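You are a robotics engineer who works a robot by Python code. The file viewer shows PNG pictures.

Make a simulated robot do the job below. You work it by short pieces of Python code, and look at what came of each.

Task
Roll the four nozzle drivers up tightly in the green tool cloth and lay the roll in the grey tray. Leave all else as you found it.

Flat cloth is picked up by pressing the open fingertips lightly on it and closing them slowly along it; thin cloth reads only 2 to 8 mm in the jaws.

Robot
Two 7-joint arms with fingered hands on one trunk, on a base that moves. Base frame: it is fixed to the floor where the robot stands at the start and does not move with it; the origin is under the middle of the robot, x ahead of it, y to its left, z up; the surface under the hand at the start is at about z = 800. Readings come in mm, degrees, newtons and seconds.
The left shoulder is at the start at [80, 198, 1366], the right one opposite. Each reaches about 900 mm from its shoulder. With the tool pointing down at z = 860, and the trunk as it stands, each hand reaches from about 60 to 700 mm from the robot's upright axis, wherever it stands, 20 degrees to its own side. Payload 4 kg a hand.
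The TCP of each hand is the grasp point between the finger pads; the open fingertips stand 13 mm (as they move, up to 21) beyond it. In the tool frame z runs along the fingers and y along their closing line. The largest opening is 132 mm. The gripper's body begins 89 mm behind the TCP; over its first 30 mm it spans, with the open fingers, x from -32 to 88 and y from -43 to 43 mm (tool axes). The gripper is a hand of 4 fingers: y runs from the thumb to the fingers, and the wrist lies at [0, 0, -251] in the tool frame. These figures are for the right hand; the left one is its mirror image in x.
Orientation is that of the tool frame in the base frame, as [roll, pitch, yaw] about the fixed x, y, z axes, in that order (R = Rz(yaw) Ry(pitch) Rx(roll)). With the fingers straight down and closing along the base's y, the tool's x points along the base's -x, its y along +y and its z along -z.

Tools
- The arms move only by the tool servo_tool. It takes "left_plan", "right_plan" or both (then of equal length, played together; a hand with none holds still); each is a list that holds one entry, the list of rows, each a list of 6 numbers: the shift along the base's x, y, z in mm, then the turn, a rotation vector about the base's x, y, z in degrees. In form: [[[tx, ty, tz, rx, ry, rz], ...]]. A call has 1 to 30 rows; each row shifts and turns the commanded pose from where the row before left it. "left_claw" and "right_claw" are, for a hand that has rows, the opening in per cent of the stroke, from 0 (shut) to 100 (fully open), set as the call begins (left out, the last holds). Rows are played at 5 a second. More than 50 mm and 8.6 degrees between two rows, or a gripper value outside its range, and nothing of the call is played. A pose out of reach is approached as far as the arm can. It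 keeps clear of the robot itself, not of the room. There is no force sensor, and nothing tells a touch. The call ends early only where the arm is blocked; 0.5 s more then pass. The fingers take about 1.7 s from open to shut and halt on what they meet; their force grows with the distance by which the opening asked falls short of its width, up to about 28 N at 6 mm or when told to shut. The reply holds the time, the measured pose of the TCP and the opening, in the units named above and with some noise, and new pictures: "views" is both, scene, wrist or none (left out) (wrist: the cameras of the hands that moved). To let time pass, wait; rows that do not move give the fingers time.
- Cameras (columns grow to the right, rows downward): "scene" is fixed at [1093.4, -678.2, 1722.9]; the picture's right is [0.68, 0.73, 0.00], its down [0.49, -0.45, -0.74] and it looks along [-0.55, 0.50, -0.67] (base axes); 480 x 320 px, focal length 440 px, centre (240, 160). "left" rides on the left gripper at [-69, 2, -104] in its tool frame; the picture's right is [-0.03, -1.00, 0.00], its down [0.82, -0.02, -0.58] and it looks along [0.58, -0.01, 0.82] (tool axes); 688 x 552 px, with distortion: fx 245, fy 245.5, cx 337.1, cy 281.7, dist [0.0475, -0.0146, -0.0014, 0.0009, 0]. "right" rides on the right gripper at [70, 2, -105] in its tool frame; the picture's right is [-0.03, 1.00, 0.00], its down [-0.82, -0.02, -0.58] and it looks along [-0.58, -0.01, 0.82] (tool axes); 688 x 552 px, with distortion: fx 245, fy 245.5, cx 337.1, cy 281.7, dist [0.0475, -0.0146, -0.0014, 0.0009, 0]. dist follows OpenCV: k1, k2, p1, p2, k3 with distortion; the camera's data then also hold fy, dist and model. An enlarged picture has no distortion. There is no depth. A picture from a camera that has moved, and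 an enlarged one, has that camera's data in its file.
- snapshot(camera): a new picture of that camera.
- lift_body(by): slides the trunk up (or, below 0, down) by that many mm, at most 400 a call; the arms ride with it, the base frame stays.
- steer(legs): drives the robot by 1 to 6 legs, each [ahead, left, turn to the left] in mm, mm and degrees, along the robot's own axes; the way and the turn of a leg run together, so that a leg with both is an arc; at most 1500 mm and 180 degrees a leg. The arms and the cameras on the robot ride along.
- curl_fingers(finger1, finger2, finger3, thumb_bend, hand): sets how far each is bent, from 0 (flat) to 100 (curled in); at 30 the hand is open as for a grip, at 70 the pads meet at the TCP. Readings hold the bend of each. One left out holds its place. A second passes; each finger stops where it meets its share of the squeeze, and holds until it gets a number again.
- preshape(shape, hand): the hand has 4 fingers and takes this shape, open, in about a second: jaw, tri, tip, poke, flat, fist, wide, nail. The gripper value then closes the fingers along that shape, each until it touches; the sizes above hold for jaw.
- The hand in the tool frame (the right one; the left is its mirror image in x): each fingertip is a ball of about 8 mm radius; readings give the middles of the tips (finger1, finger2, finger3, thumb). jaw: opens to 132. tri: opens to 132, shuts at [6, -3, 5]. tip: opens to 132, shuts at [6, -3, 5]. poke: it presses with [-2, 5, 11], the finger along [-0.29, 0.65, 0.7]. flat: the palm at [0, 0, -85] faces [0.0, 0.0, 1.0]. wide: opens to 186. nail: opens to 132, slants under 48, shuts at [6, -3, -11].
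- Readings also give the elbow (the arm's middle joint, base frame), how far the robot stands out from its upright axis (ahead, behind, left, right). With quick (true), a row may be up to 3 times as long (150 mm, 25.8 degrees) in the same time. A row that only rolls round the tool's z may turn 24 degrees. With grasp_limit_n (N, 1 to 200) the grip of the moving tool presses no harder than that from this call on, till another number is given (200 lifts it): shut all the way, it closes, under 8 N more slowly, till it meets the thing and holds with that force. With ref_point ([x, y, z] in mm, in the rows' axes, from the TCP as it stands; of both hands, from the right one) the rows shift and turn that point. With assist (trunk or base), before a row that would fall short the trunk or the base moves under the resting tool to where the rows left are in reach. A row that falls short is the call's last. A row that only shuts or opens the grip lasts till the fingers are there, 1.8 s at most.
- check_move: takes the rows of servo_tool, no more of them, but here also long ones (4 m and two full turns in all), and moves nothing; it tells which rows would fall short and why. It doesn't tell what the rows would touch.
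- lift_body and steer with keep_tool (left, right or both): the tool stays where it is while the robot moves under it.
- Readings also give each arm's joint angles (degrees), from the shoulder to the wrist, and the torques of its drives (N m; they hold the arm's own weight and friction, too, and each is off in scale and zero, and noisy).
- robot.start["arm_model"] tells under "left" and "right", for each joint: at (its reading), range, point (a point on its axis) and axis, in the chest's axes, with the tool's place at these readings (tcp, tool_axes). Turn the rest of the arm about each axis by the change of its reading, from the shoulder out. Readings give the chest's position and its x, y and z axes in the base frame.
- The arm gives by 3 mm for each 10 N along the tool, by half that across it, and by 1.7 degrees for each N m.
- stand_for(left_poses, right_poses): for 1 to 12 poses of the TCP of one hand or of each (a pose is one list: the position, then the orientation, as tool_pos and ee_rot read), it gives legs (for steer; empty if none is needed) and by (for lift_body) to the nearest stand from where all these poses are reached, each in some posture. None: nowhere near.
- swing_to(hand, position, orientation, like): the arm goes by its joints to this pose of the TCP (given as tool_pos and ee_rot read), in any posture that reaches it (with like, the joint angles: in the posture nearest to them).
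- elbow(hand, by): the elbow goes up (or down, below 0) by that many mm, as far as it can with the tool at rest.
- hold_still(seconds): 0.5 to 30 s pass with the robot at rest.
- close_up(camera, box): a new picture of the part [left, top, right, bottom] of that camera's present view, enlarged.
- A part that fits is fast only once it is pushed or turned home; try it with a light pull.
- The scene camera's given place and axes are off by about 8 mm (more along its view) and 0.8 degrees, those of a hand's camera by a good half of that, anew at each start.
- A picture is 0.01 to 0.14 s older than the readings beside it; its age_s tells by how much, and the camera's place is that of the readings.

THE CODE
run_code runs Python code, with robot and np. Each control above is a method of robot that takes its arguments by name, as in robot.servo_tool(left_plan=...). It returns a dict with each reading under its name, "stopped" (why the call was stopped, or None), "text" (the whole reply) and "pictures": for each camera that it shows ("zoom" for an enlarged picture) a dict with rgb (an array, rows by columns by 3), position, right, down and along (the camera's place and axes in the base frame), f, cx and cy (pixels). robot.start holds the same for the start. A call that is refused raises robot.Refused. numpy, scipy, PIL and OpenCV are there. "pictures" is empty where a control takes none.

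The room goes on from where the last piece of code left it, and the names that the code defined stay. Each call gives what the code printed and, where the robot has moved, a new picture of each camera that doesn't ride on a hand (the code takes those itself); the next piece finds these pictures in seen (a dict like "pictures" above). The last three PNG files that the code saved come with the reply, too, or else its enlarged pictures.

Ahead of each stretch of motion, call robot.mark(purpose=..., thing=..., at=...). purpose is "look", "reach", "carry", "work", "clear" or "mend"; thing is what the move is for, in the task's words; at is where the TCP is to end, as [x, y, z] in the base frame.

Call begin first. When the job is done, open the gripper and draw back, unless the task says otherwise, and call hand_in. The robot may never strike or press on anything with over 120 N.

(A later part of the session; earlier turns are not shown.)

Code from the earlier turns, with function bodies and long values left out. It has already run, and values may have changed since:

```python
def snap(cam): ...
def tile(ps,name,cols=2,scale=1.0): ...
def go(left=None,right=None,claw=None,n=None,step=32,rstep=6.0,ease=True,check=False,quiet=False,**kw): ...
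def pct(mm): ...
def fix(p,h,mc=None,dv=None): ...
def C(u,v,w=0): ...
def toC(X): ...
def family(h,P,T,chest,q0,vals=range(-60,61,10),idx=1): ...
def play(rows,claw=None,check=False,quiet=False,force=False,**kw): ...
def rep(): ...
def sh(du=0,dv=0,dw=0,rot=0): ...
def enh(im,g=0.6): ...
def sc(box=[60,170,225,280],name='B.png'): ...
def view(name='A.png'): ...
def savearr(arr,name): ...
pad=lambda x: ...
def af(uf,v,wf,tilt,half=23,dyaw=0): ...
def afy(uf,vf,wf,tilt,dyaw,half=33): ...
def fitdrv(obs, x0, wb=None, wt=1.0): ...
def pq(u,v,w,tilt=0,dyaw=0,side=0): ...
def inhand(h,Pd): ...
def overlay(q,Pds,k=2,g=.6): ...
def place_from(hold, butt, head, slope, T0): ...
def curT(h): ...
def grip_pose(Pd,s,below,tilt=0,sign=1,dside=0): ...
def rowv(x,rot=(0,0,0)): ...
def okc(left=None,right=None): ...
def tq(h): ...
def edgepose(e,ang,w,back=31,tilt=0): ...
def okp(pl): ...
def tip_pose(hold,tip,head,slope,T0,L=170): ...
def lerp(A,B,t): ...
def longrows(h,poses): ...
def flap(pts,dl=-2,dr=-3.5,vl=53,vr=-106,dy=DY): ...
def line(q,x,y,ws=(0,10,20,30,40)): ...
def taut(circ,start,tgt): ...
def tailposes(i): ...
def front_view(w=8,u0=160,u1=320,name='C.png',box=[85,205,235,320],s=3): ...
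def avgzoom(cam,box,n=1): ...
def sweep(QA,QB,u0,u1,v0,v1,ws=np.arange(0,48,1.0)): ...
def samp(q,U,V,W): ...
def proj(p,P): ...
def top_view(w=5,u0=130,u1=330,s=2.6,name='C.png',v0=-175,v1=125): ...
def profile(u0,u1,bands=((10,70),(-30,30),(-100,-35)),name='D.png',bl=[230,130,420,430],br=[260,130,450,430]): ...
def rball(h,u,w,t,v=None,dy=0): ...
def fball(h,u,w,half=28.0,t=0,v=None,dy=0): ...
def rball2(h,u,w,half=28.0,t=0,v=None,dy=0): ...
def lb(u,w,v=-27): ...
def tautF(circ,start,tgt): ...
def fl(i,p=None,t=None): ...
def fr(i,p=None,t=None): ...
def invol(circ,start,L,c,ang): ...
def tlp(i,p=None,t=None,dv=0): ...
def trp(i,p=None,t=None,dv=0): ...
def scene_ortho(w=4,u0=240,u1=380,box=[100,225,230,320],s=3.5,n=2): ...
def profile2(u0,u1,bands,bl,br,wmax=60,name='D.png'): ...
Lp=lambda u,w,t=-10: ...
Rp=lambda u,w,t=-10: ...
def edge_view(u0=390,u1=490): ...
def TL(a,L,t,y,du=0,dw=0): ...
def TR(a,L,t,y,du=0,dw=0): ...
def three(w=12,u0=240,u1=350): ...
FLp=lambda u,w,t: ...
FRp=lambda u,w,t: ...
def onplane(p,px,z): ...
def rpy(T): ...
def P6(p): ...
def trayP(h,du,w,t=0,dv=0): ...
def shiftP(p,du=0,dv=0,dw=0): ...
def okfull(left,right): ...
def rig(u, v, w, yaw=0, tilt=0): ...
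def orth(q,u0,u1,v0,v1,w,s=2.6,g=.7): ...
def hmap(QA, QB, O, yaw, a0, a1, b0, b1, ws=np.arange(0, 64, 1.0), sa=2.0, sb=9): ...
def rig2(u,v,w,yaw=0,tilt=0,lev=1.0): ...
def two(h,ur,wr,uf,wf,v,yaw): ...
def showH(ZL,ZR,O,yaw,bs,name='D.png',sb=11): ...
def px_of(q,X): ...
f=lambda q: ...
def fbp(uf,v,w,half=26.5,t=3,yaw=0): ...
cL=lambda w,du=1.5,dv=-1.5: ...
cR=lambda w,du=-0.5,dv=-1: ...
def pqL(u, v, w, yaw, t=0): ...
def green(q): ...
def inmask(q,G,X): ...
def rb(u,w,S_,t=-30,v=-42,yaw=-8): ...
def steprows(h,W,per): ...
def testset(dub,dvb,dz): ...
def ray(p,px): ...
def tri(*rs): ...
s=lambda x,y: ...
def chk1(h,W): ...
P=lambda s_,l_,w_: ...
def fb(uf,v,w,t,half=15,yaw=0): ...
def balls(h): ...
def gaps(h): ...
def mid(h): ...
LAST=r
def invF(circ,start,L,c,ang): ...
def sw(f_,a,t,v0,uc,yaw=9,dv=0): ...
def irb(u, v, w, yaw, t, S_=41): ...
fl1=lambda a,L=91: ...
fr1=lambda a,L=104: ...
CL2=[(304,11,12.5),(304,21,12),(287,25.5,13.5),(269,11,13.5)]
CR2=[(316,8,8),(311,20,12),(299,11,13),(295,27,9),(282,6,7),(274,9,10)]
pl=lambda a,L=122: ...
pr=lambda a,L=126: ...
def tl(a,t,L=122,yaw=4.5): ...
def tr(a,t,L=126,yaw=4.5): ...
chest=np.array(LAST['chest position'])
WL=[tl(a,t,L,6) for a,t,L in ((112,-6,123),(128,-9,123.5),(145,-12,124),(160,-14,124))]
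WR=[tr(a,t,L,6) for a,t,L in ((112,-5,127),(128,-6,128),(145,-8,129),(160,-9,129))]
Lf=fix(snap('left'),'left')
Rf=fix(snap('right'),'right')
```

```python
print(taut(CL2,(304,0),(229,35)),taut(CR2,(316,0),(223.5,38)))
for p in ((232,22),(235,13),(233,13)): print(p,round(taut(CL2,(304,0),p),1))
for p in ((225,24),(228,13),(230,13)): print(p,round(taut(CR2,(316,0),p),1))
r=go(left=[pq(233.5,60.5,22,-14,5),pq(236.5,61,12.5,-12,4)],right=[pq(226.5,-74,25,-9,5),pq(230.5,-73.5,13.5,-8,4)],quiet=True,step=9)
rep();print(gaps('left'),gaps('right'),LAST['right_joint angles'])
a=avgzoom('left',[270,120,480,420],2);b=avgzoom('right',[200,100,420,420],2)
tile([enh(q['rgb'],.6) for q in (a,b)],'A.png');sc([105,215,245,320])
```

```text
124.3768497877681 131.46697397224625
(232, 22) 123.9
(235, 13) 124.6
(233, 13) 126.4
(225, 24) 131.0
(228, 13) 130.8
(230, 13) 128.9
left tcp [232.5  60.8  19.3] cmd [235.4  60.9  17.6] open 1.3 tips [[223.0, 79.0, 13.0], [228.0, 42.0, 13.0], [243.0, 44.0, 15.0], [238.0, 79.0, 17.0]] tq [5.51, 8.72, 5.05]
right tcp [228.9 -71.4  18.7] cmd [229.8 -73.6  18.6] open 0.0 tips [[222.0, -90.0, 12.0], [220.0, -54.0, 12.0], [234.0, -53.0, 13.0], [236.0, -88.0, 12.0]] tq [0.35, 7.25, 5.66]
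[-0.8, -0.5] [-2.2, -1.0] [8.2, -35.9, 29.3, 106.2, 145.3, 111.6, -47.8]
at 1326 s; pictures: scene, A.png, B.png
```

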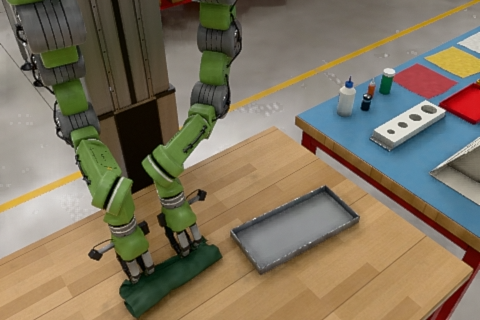

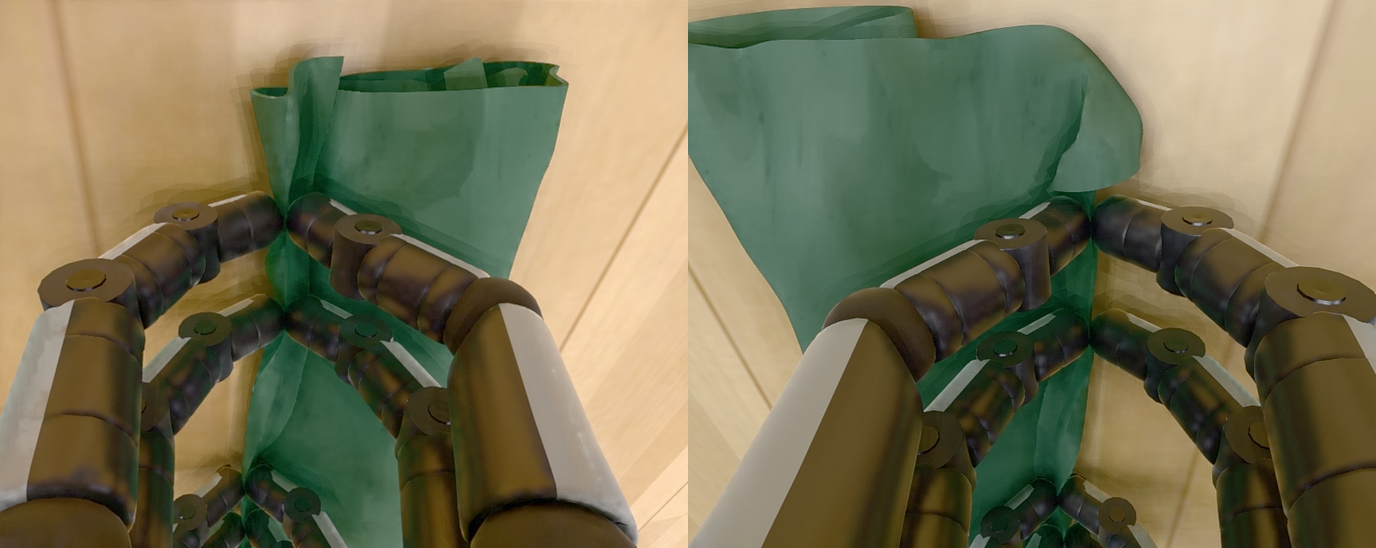

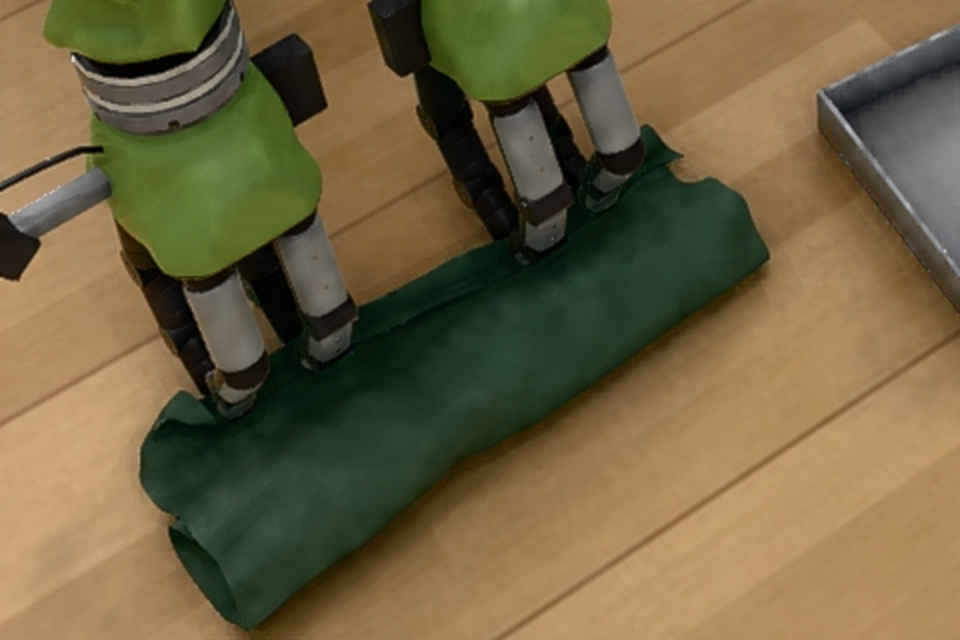

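```python
robot.mark(purpose='clear',thing='tail of the green tool cloth',at=[float(x) for x in C(215,70,70)])
WL=[fb(241.5,61,12,-5,15,4),fb(231,60.5,10.8,-3,15,4),fb(216,60,10.8,-3,15,4),fb(208,60,17,-2,15,4)]
WR=[fb(233.5,-73.5,12.2,-4,15,4),fb(223,-73.5,11.8,-2,15,4),fb(209,-73.5,11.8,-1,15,4),fb(203,-72,18,0,15,4)]
rows={'left':steprows('left',WL,[2,2,3,2]),'right':steprows('right',WR,[2,2,3,2])}
r=play(rows,claw={'left':pct(14),'right':pct(14)},quiet=True)
rep();print(gaps('left'),gaps('right'),LAST['right_joint angles'])
a=avgzoom('left',[270,120,520,420],2);b=avgzoom('right',[170,100,420,420],2)
tile([enh(q['rgb'],.6) for q in (a,b)],'A.png');sc([95,205,235,320])
```

```text
left tcp [192.4  61.4  22.4] cmd [192.8  60.   21.7] open 13.9 tips [[179.0, 42.0, 18.0], [178.0, 78.0, 17.0], [208.0, 44.0, 18.0], [206.0, 80.0, 18.0]] tq [8.41, 9.95, 5.64]
right tcp [188.2 -69.5  23.2] cmd [188.  -72.   23.2] open 14.7 tips [[174.0, -89.0, 19.0], [172.0, -53.0, 18.0], [202.0, -51.0, 18.0], [205.0, -87.0, 18.0]] tq [0.89, 7.99, 5.08]
[13.4, 12.0] [14.8, 14.3] [7.3, -39.3, 33.5, 105.6, 136.7, 123.8, -53.7]
at 1328 s; pictures: scene, A.png, B.png
```

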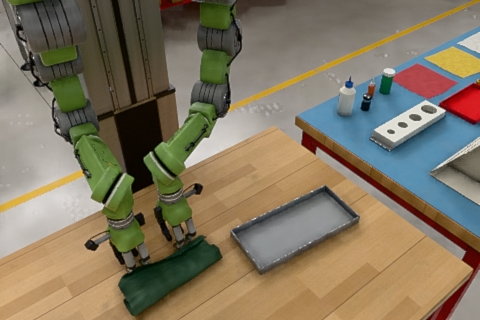

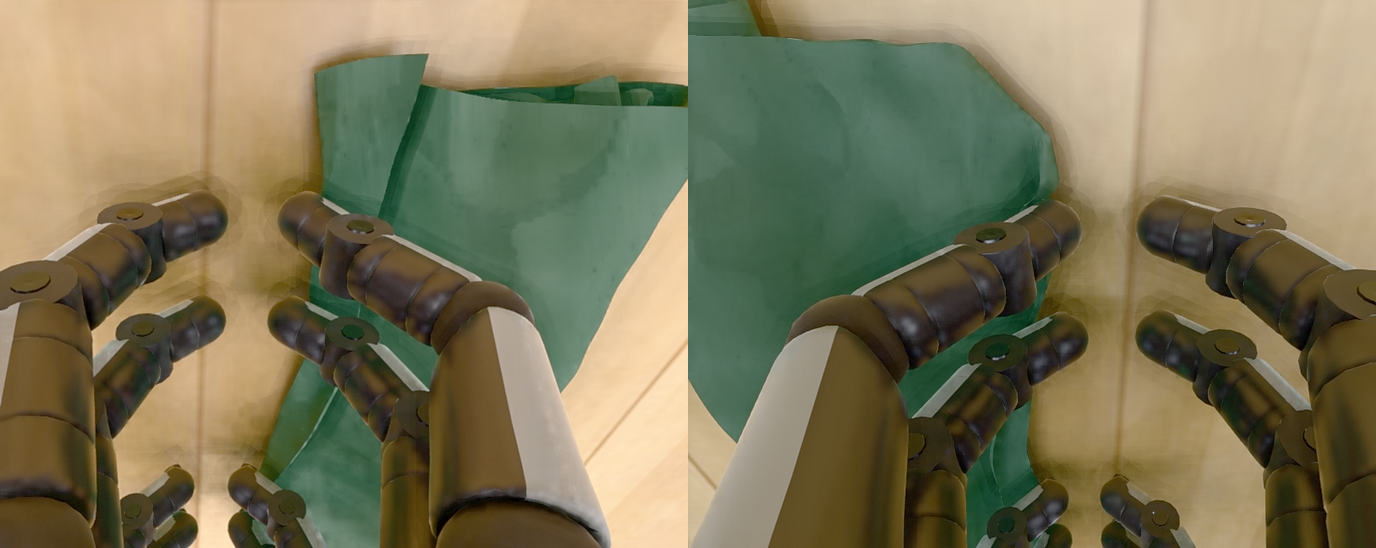

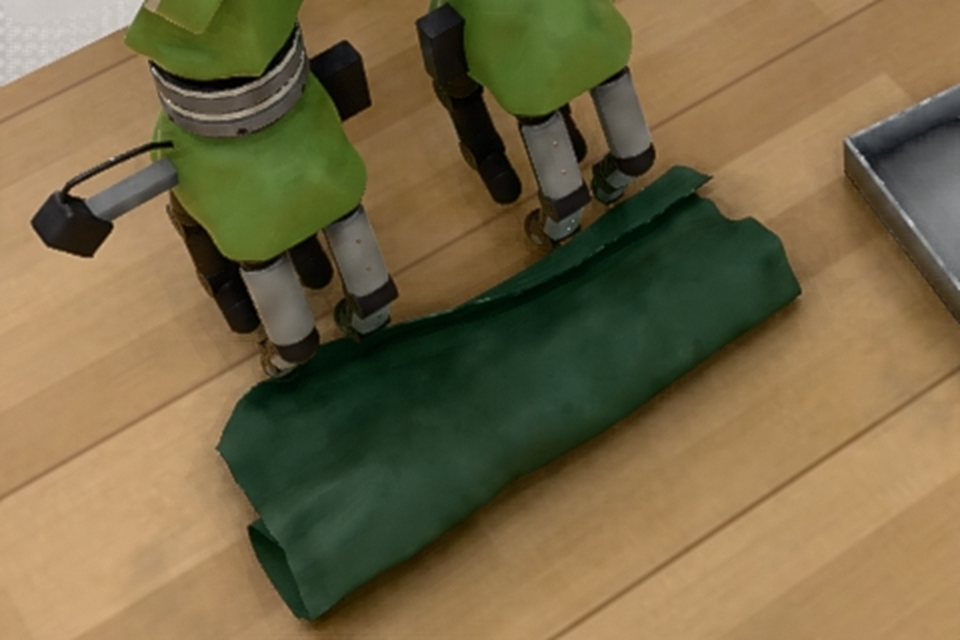

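```python
robot.mark(purpose='reach',thing='the roll',at=[float(x) for x in C(275,50,70)])
r=go(left=[pq(196,61,45,0,4),pq(235,64,75,0,6),pq(268,66,80,0,7)],right=[pq(194,-71,45,0,5),pq(245,-70,75,0,6),pq(283,-70,80,0,7)],quiet=True,step=22,n=4) if False else None
r=go(left=[pq(195,61,44,0,4)],right=[pq(192,-71,44,0,5)],quiet=True,step=16,ease=False)
r=go(left=[pq(232,64,72,0,6),pq(266,66,78,0,7)],right=[pq(240,-70,72,0,6),pq(282,-70,78,0,7)],claw={'left':pct(84),'right':pct(84)},quiet=True,step=22)
rep();view();sc([105,215,245,320])
Lf=fix(avgzoom('left',[190,100,500,460],2),'left');Rf=fix(avgzoom('right',[190,100,500,460],2),'right')
savearr(np.vstack([orth(Lf,195,350,-150,150,10,3.2),orth(Rf,195,350,-150,150,10,3.2)]),'C.png')
```

```text
left tcp [263.9  65.8  83.2] cmd [266.   66.   83.2] open 83.9 tips [[212.0, 77.0, 79.0], [217.0, 42.0, 79.0], [311.0, 91.0, 77.0], [316.0, 54.0, 78.0]] tq [10.5, 11.73, 5.53]
right tcp [282.8 -67.9  81.7] cmd [282.  -70.   83.2] open 82.0 tips [[231.0, -56.0, 77.0], [236.0, -93.0, 76.0], [335.0, -79.0, 78.0], [330.0, -44.0, 76.0]] tq [4.7, 10.72, 5.55]
at 1331 s; pictures: scene, A.png, B.png, C.png
```

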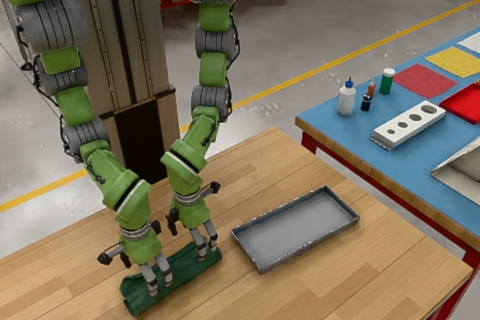

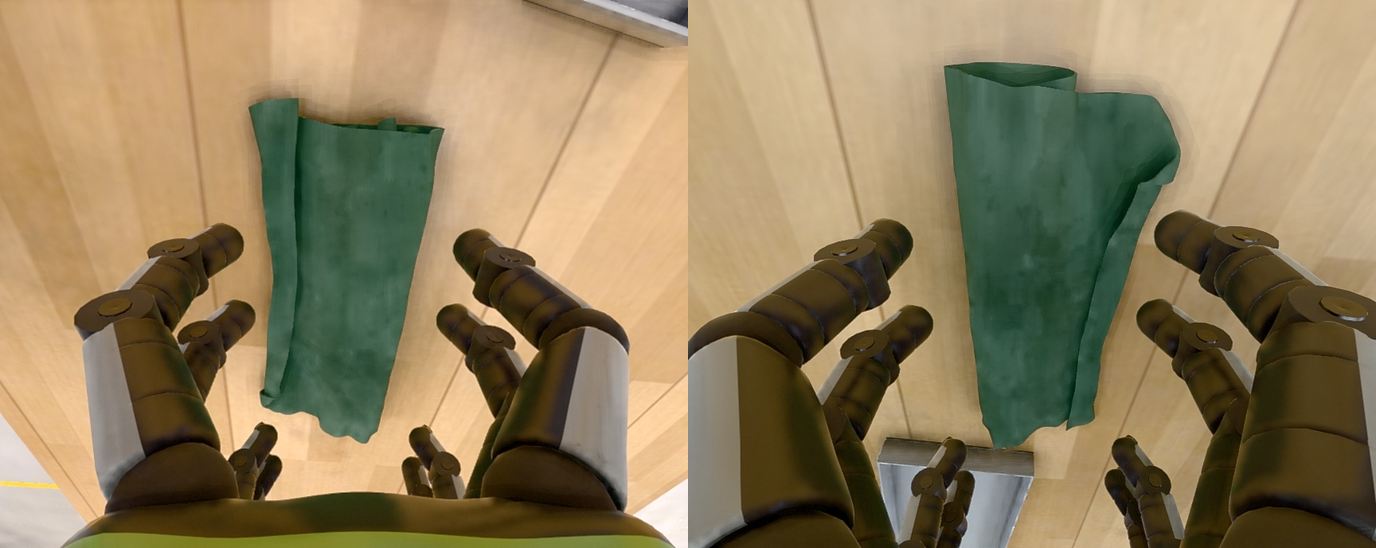

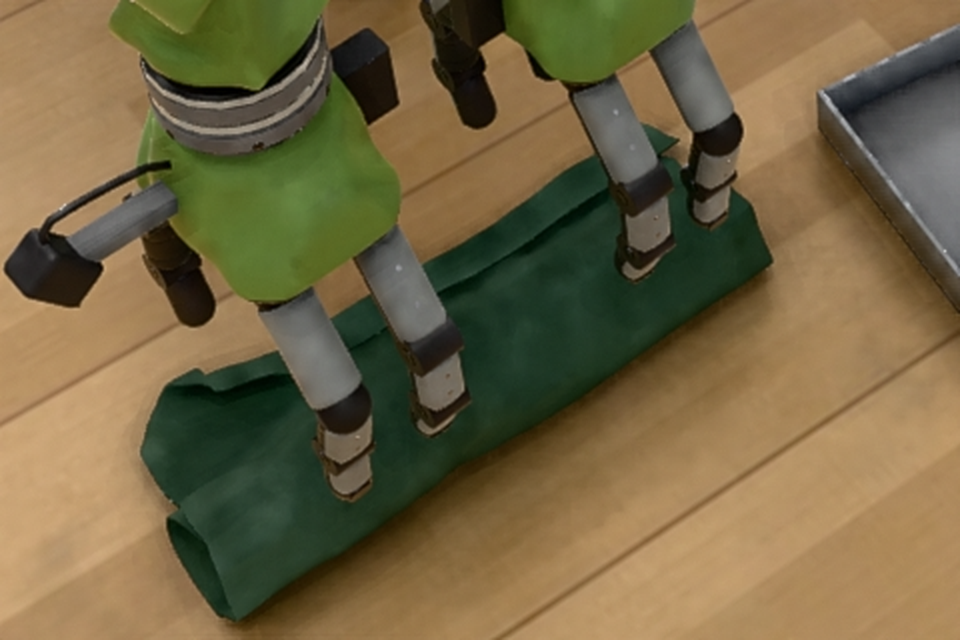

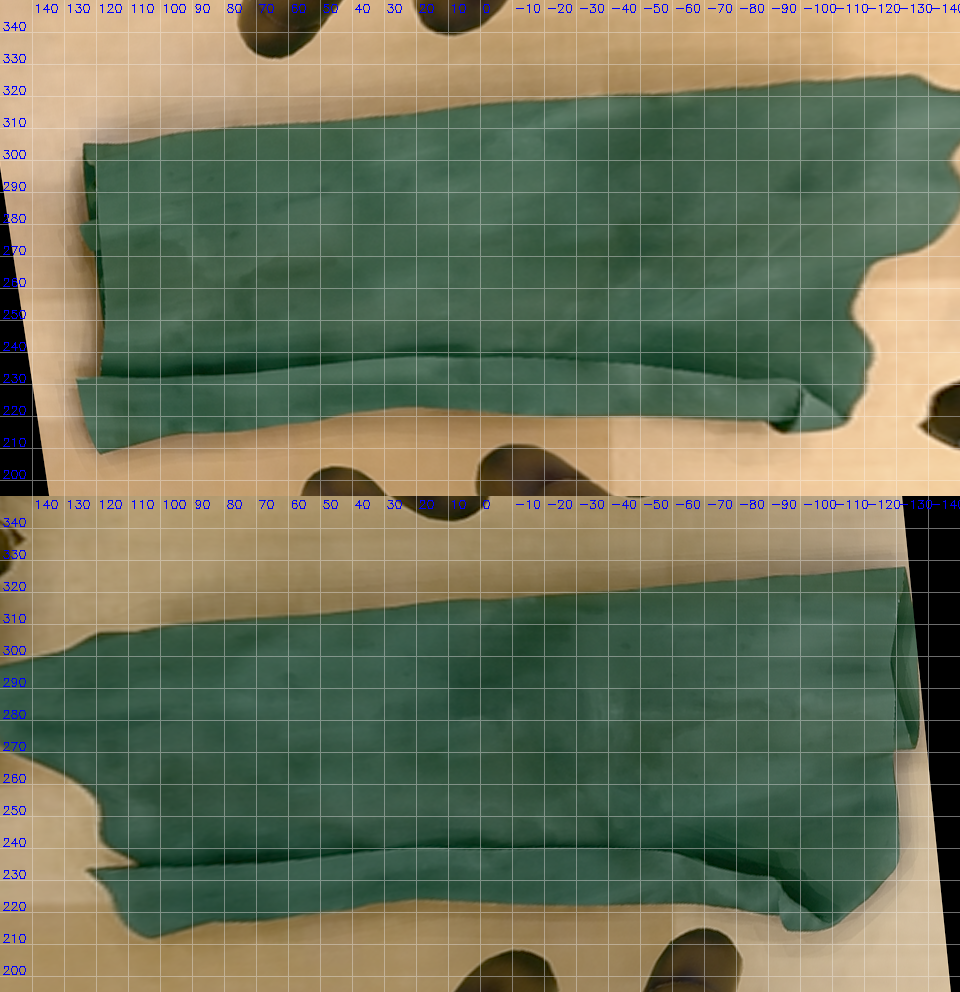

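```python
ZL=fix(avgzoom('left',[250,110,430,430],4),'left');ZR=fix(avgzoom('right',[260,80,440,430],4),'right')
showH(ZL,ZR,(280,0),5,[110,95,80,60,40,20,0,-20,-40,-60,-80,-100],sb=8)
tile([enh(ZL['rgb'],.6),enh(ZR['rgb'],.6)],'A.png')
```

```text
at 1331 s; pictures: D.png, A.png
```

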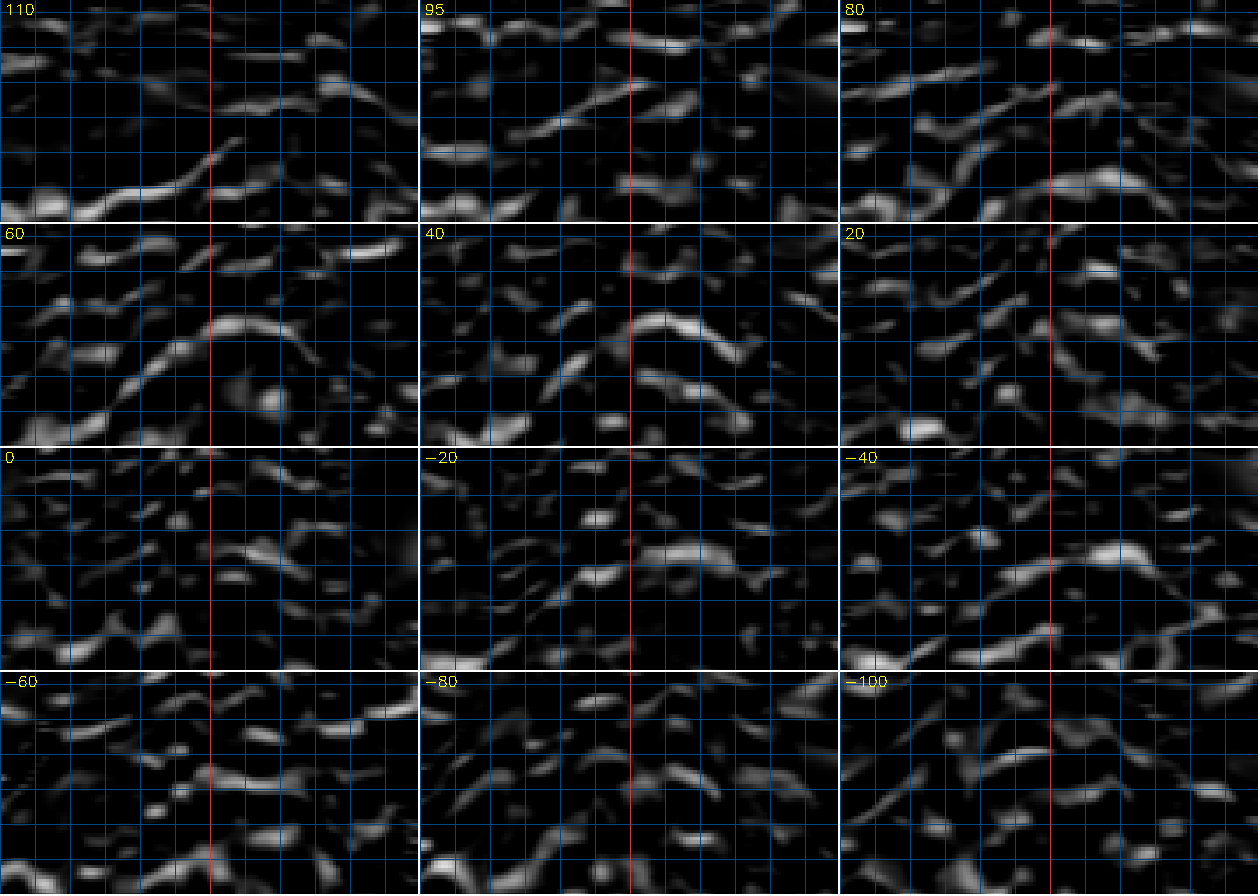

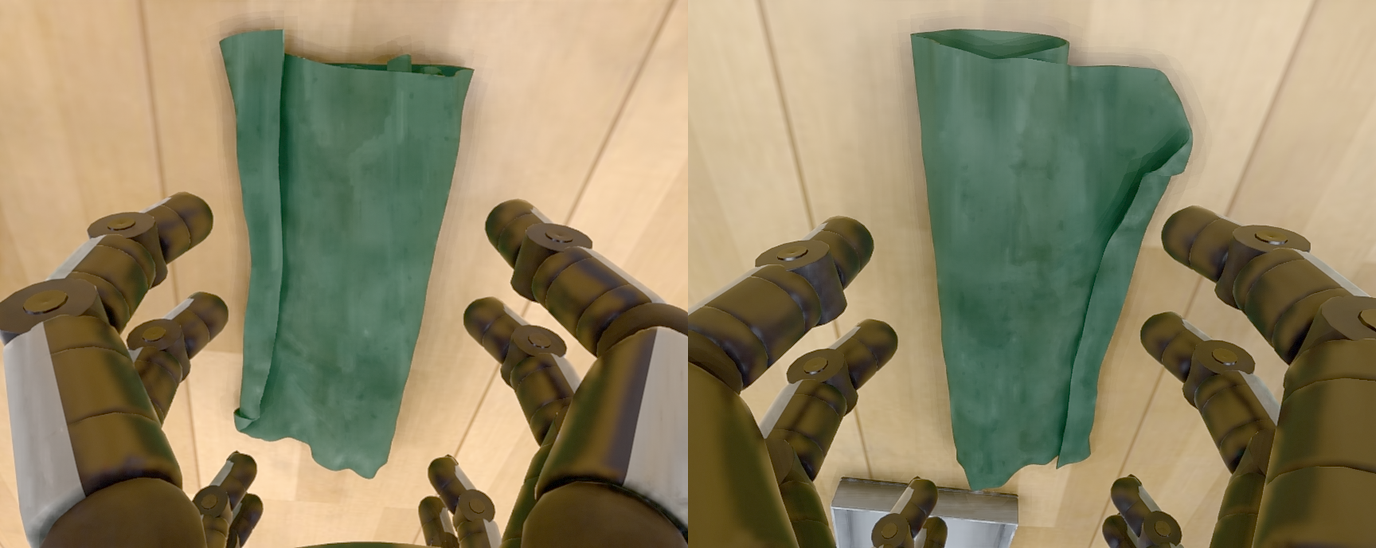

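```python
ua=lambda a,v: 280+a/np.cos(np.radians(5))-v*np.tan(np.radians(5))
robot.mark(purpose='reach',thing='the roll',at=[float(x) for x in C(283,58,16)])
r=go(left=[pq(ua(8,60)+2,60,52,0,5),pq(ua(8.5,60)+2,60,28,0,5),pq(ua(8.5,60)+2,60,11,0,5)],right=[pq(ua(8,-76)-1,-77,52,0,5),pq(ua(8,-76)-1,-78,28,0,5),pq(ua(8,-76)-1,-78,12,0,5)],claw={'left':pct(64),'right':pct(65)},quiet=True,step=12)
rep();view();sc([105,215,245,320])
```

```text
left tcp [283.4  59.5  16.9] cmd [285.3  60.   16.2] open 64.3 tips [[244.0, 38.0, 13.0], [242.0, 74.0, 12.0], [322.0, 80.0, 12.0], [325.0, 45.0, 12.0]] tq [10.77, 11.17, 5.9]
right tcp [293.8 -76.6  16.4] cmd [293.7 -78.   17.2] open 64.0 tips [[252.0, -62.0, 12.0], [256.0, -98.0, 11.0], [332.0, -55.0, 12.0], [336.0, -90.0, 11.0]] tq [5.43, 10.21, 5.74]
at 1333 s; pictures: scene, A.png, B.png
```

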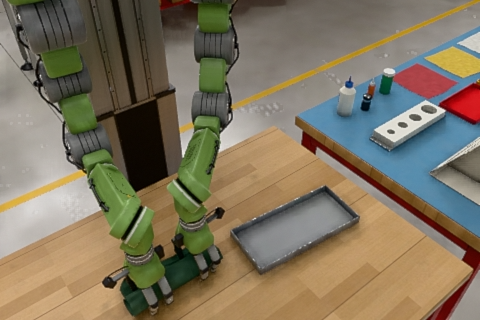

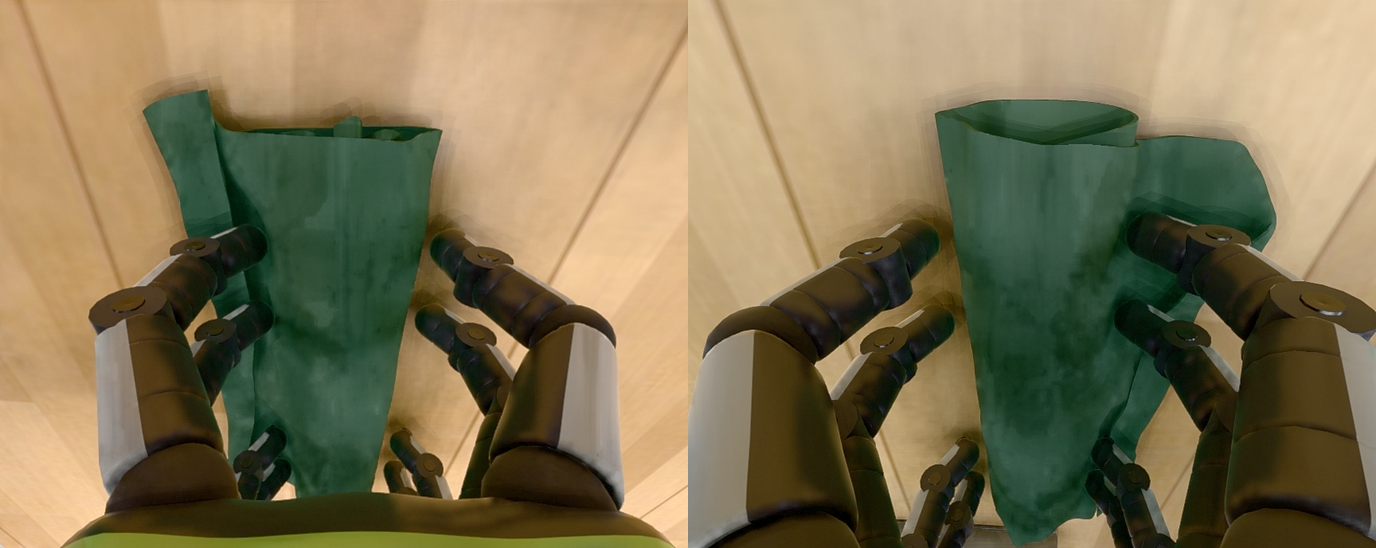

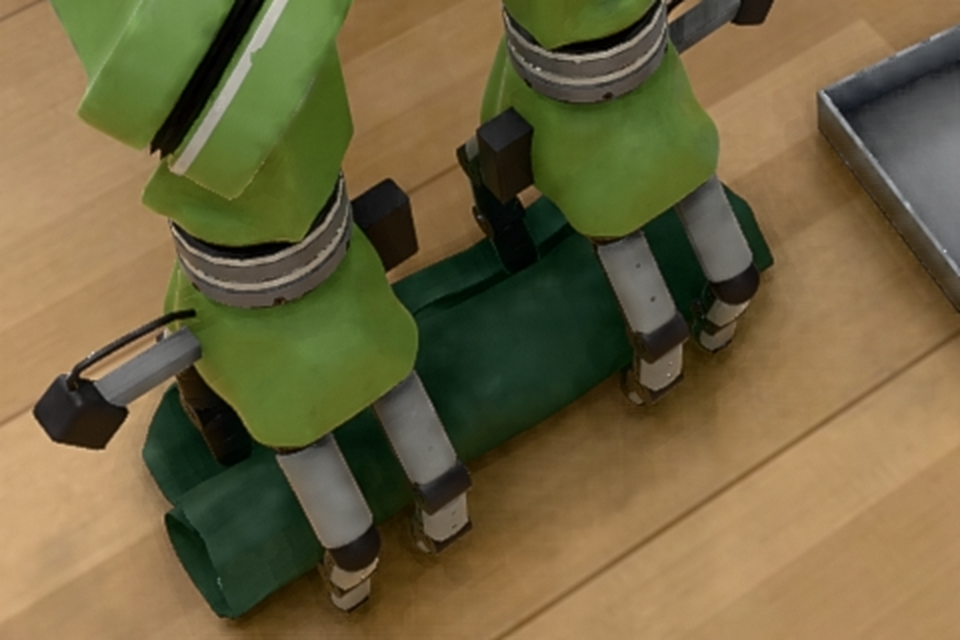

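```python
robot.mark(purpose='work',thing='smooth the tail of the green tool cloth',at=[float(x) for x in C(268,60,15)])
r=play({'left':[sh(0,0,-1.8),sh()],'right':[sh(0,0,-1.0),sh()]},quiet=True)
print(balls('left').round(1).tolist(),balls('right').round(1).tolist())
rl=[sh(-2,-.2)]*5+[sh(-3,-.3)]*2;rr=[sh(-3,-.3)]*5+[sh(-4,-.3)]*2
r=play({'left':rl,'right':rr},claw={'left':pct(124),'right':pct(126)},quiet=True)
rep();view();sc([95,205,245,320])
```

```text
[[242.7, 74.3, 9.0], [244.9, 38.5, 9.7], [326.0, 45.4, 9.1], [322.6, 81.0, 8.8]] [[257.4, -97.7, 10.6], [252.8, -62.0, 11.9], [332.9, -54.6, 11.7], [337.3, -90.1, 11.1]]
left tcp [266.4  58.7  14.9] cmd [269.3  58.4  14.4] open 124.2 tips [[199.0, 35.0, 9.0], [195.0, 71.0, 10.0], [338.0, 46.0, 10.0], [335.0, 82.0, 9.0]] tq [11.39, 10.99, 5.19]
right tcp [269.6 -78.7  17.1] cmd [270.7 -80.1  16.2] open 126.9 tips [[200.0, -103.0, 12.0], [198.0, -68.0, 12.0], [343.0, -90.0, 12.0], [338.0, -55.0, 12.0]] tq [4.39, 9.4, 5.43]
at 1336 s; pictures: scene, A.png, B.png
```

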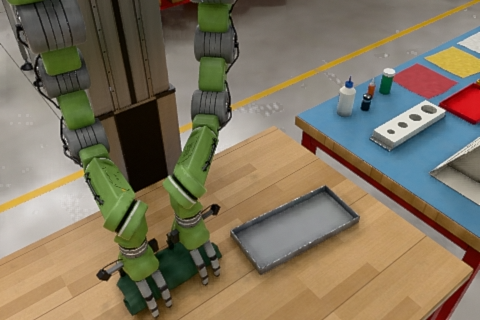

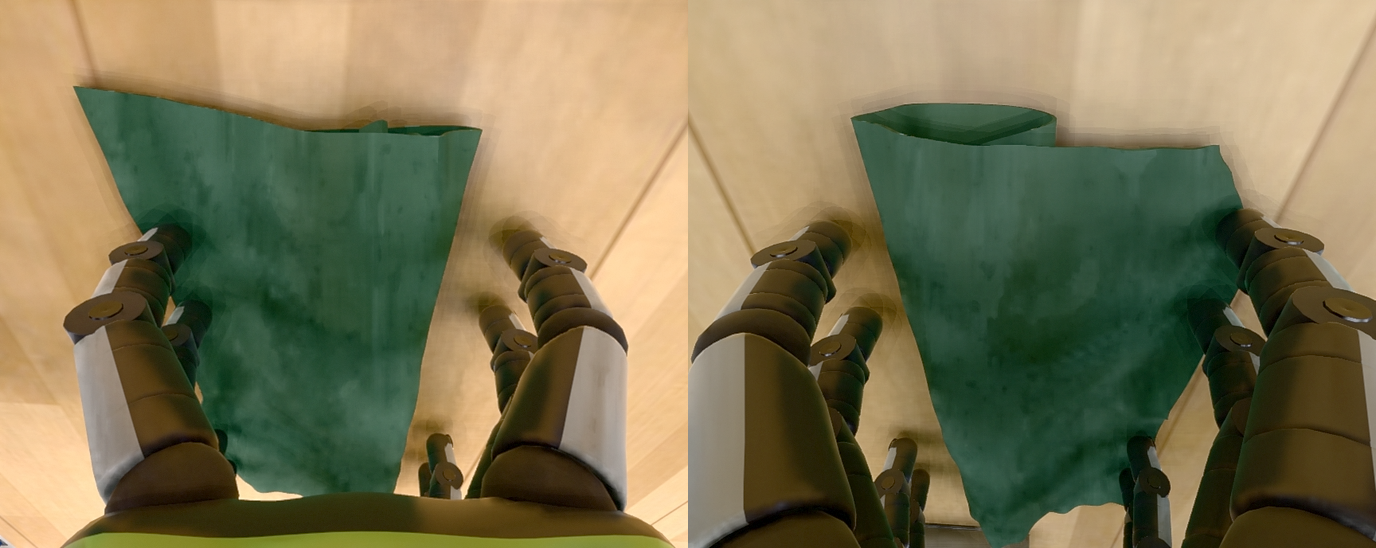

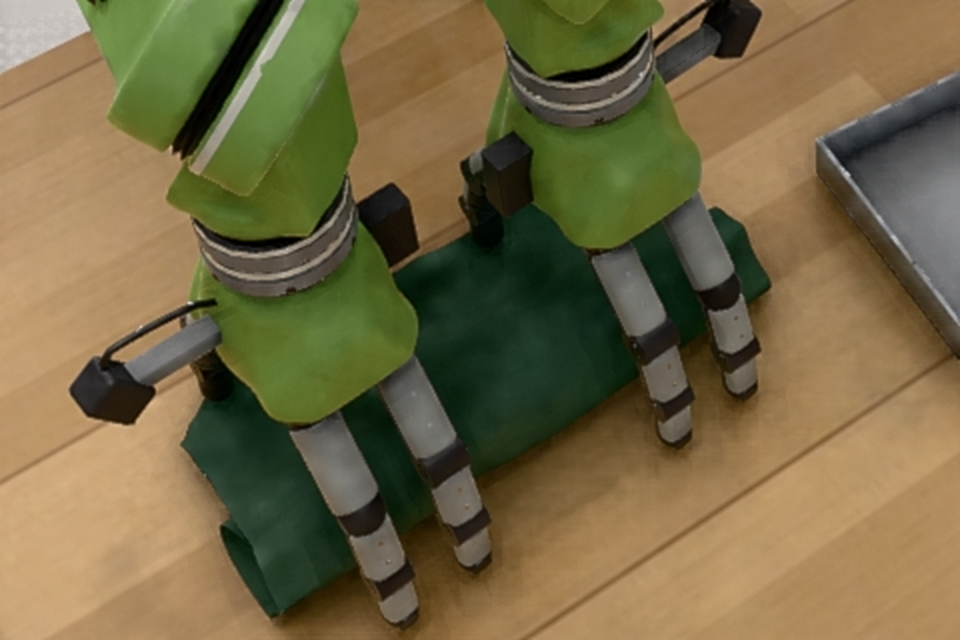

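```python
Lf=fix(avgzoom('left',[170,100,520,480],2),'left');Rf=fix(avgzoom('right',[170,100,520,480],2),'right')
savearr(np.vstack([orth(Lf,180,350,-150,150,10,3.0),orth(Rf,180,350,-150,150,10,3.0)]),'C.png')
showH(Lf,Rf,(280,0),5,[80,60,40,20,0,-20,-40,-60,-80],sb=8)
robot.mark(purpose='reach',thing='the roll',at=[float(x) for x in C(283,56,16)])
r=go(left=[pq(270,58.4,22,0,5),pq(277,57,30,0,5)],right=[pq(271,-80,23,0,5),pq(284,-78,31,0,5)],quiet=True,step=12)
rep()
```

```text
left tcp [273.9  56.3  35.3] cmd [277.   57.   35.2] open 124.2 tips [[203.0, 68.0, 30.0], [206.0, 33.0, 30.0], [343.0, 80.0, 30.0], [346.0, 44.0, 31.0]] tq [10.7, 11.68, 5.91]
right tcp [285.  -75.2  37.8] cmd [284.  -78.   36.2] open 126.9 tips [[213.0, -65.0, 33.0], [215.0, -99.0, 33.0], [354.0, -51.0, 33.0], [359.0, -87.0, 33.0]] tq [4.93, 9.36, 5.88]
at 1337 s; pictures: scene, C.png, D.png
```

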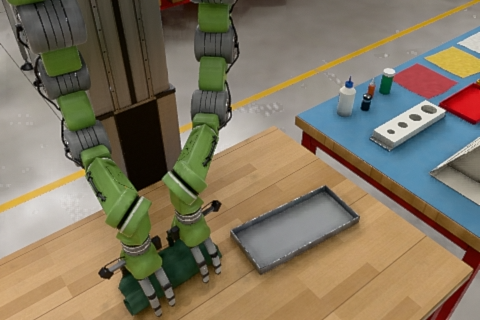

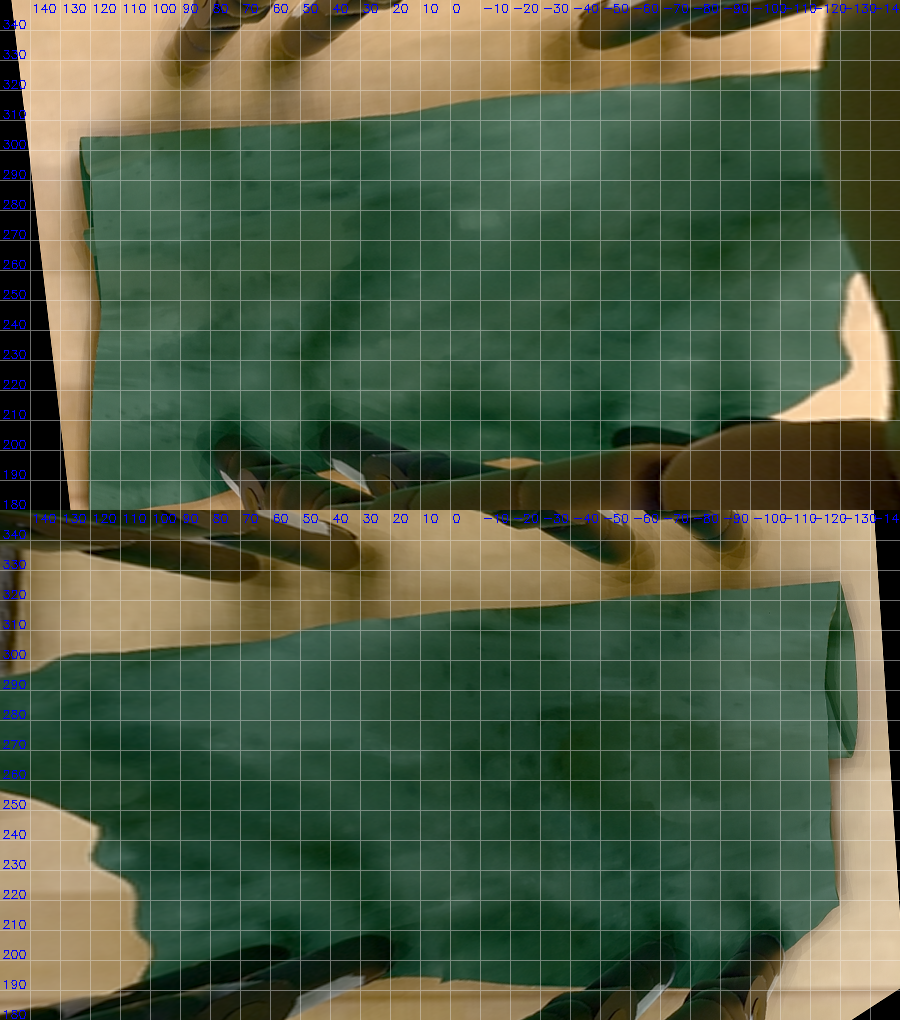

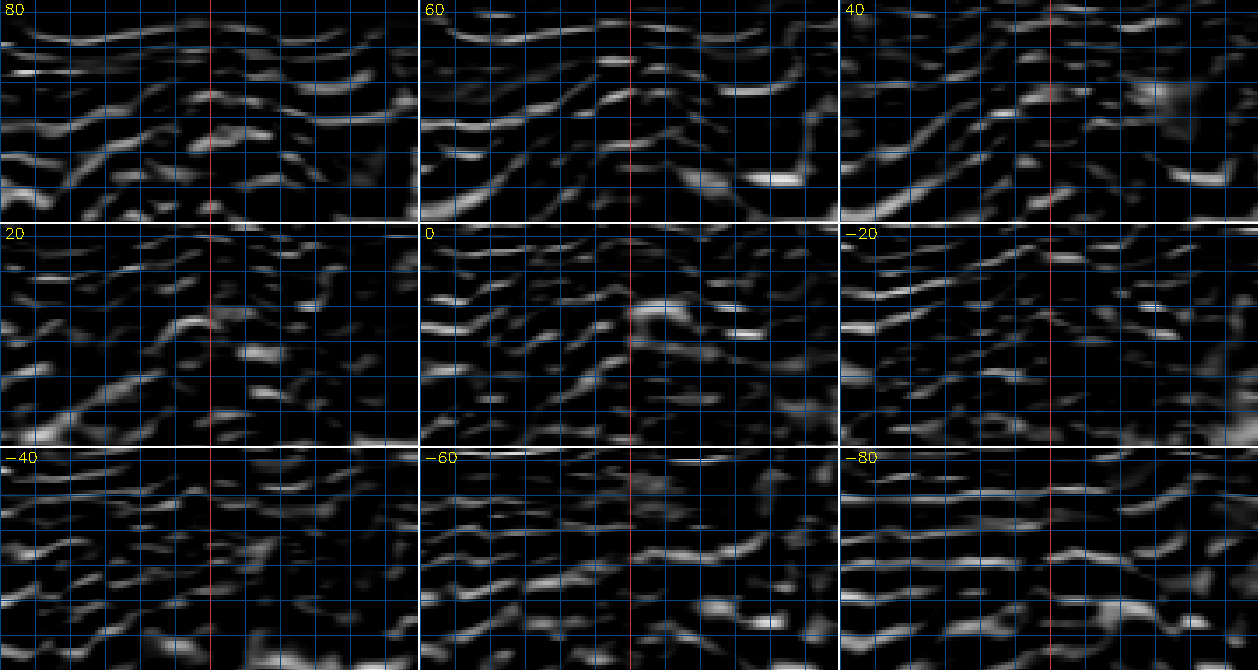

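```python
WL=[pq(ua(5,54)+2,54.5,31,1,5),pq(ua(5,54)+2,54,29,2,5),pq(ua(5,54)+2,54,11,2,5)]
WR=[pq(ua(7.5,-76)-1,-77,31,1,5),pq(ua(7.5,-76)-1,-77,29,2,5),pq(ua(7.5,-76)-1,-77,10.3,2,5)]
rows={'left':steprows('left',WL,[2,2,4])+[sh()],'right':steprows('right',WR,[2,2,4])+[sh()]}
r=play(rows,claw={'left':pct(66),'right':pct(66)},quiet=True)
rep();view();sc([95,205,245,320])
```

```text
left tcp [281.2  53.9  16.3] cmd [282.5  54.   16.2] open 66.4 tips [[241.0, 32.0, 13.0], [238.0, 69.0, 12.0], [323.0, 40.0, 8.0], [320.0, 75.0, 10.0]] tq [11.28, 11.74, 5.79]
right tcp [293.3 -75.3  17.2] cmd [293.4 -77.   15.5] open 65.4 tips [[255.0, -97.0, 14.0], [251.0, -61.0, 13.0], [331.0, -54.0, 11.0], [336.0, -90.0, 11.0]] tq [5.92, 10.06, 5.45]
at 1339 s; pictures: scene, A.png, B.png
```

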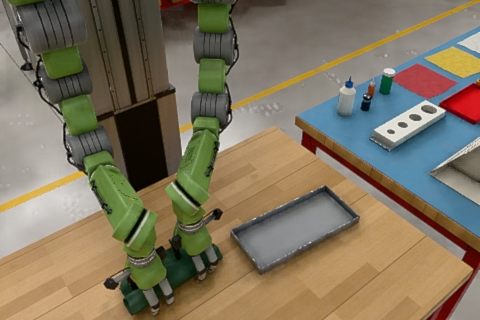

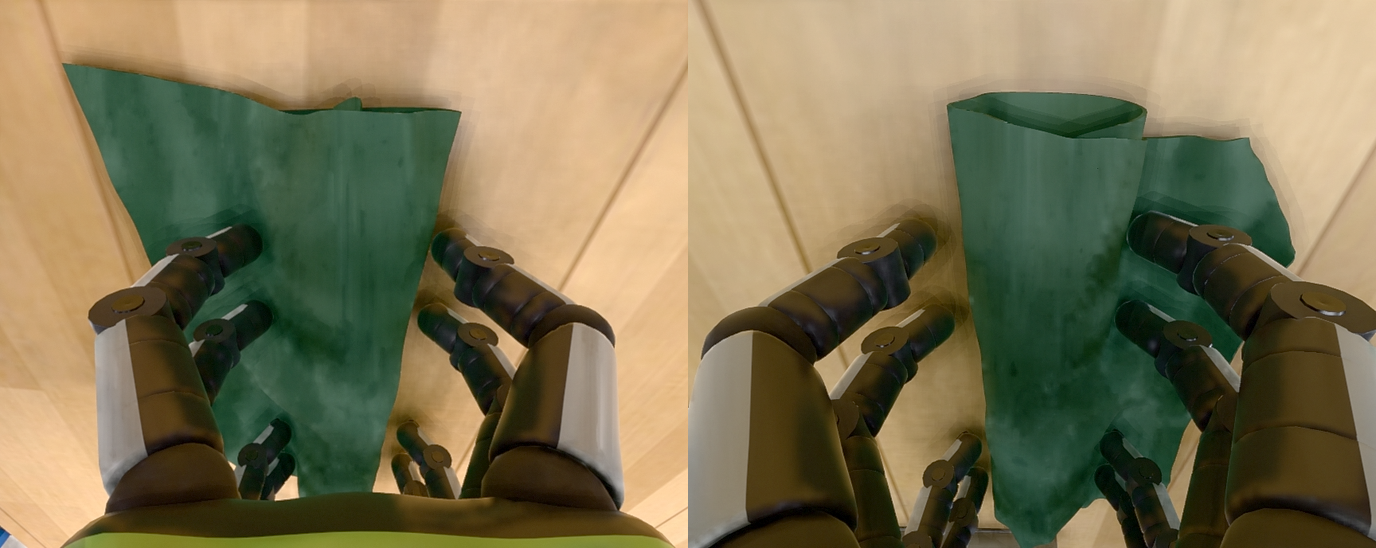

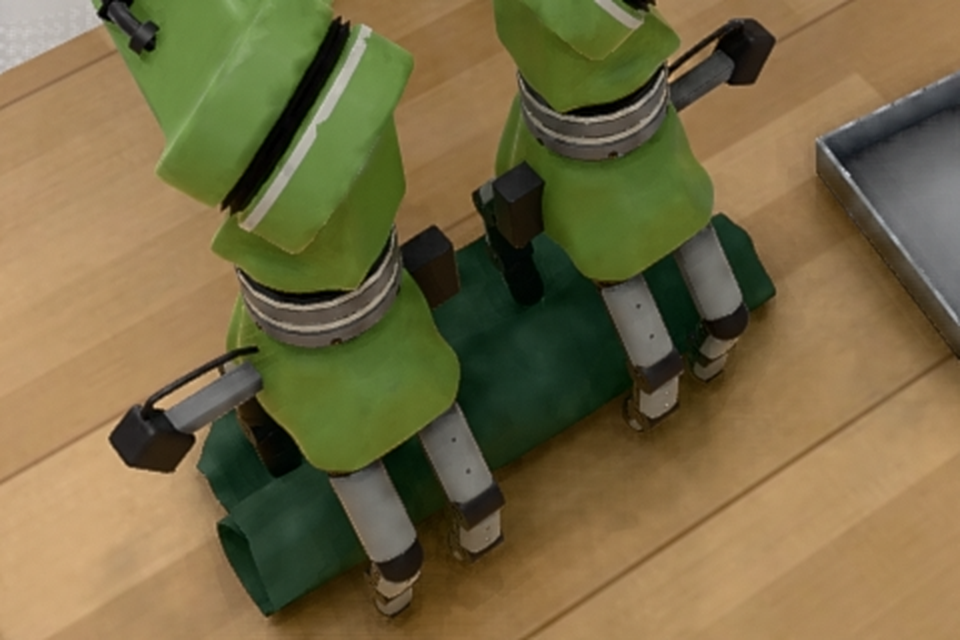

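```python
r=play({'right':[sh(0,0,-1.8),sh()]},quiet=True)
robot.mark(purpose='carry',thing='the roll',at=[float(x) for x in C(330,403,18)])
r=play({'left':[sh()]*6,'right':[sh()]*6},claw={'left':0,'right':0},quiet=True,grasp_limit_n=7.9)
rep();print(gaps('left'),gaps('right'))
view();sc([95,205,245,320])
```

```text
left tcp [280.8  54.1  16.2] cmd [282.5  54.   16.2] open 45.7 tips [[251.0, 34.0, 13.0], [247.0, 69.0, 12.0], [313.0, 40.0, 10.0], [309.0, 75.0, 11.0]] tq [11.83, 11.66, 6.32]
right tcp [295.9 -74.9  15.5] cmd [293.4 -77.   13.7] open 24.9 tips [[265.0, -59.0, 12.0], [278.0, -95.0, 10.0], [315.0, -92.0, 9.0], [319.0, -54.0, 9.0]] tq [4.05, 7.56, 3.58]
[46.9, 45.9] [21.0, 37.7]
at 1344 s; pictures: scene, A.png, B.png
```

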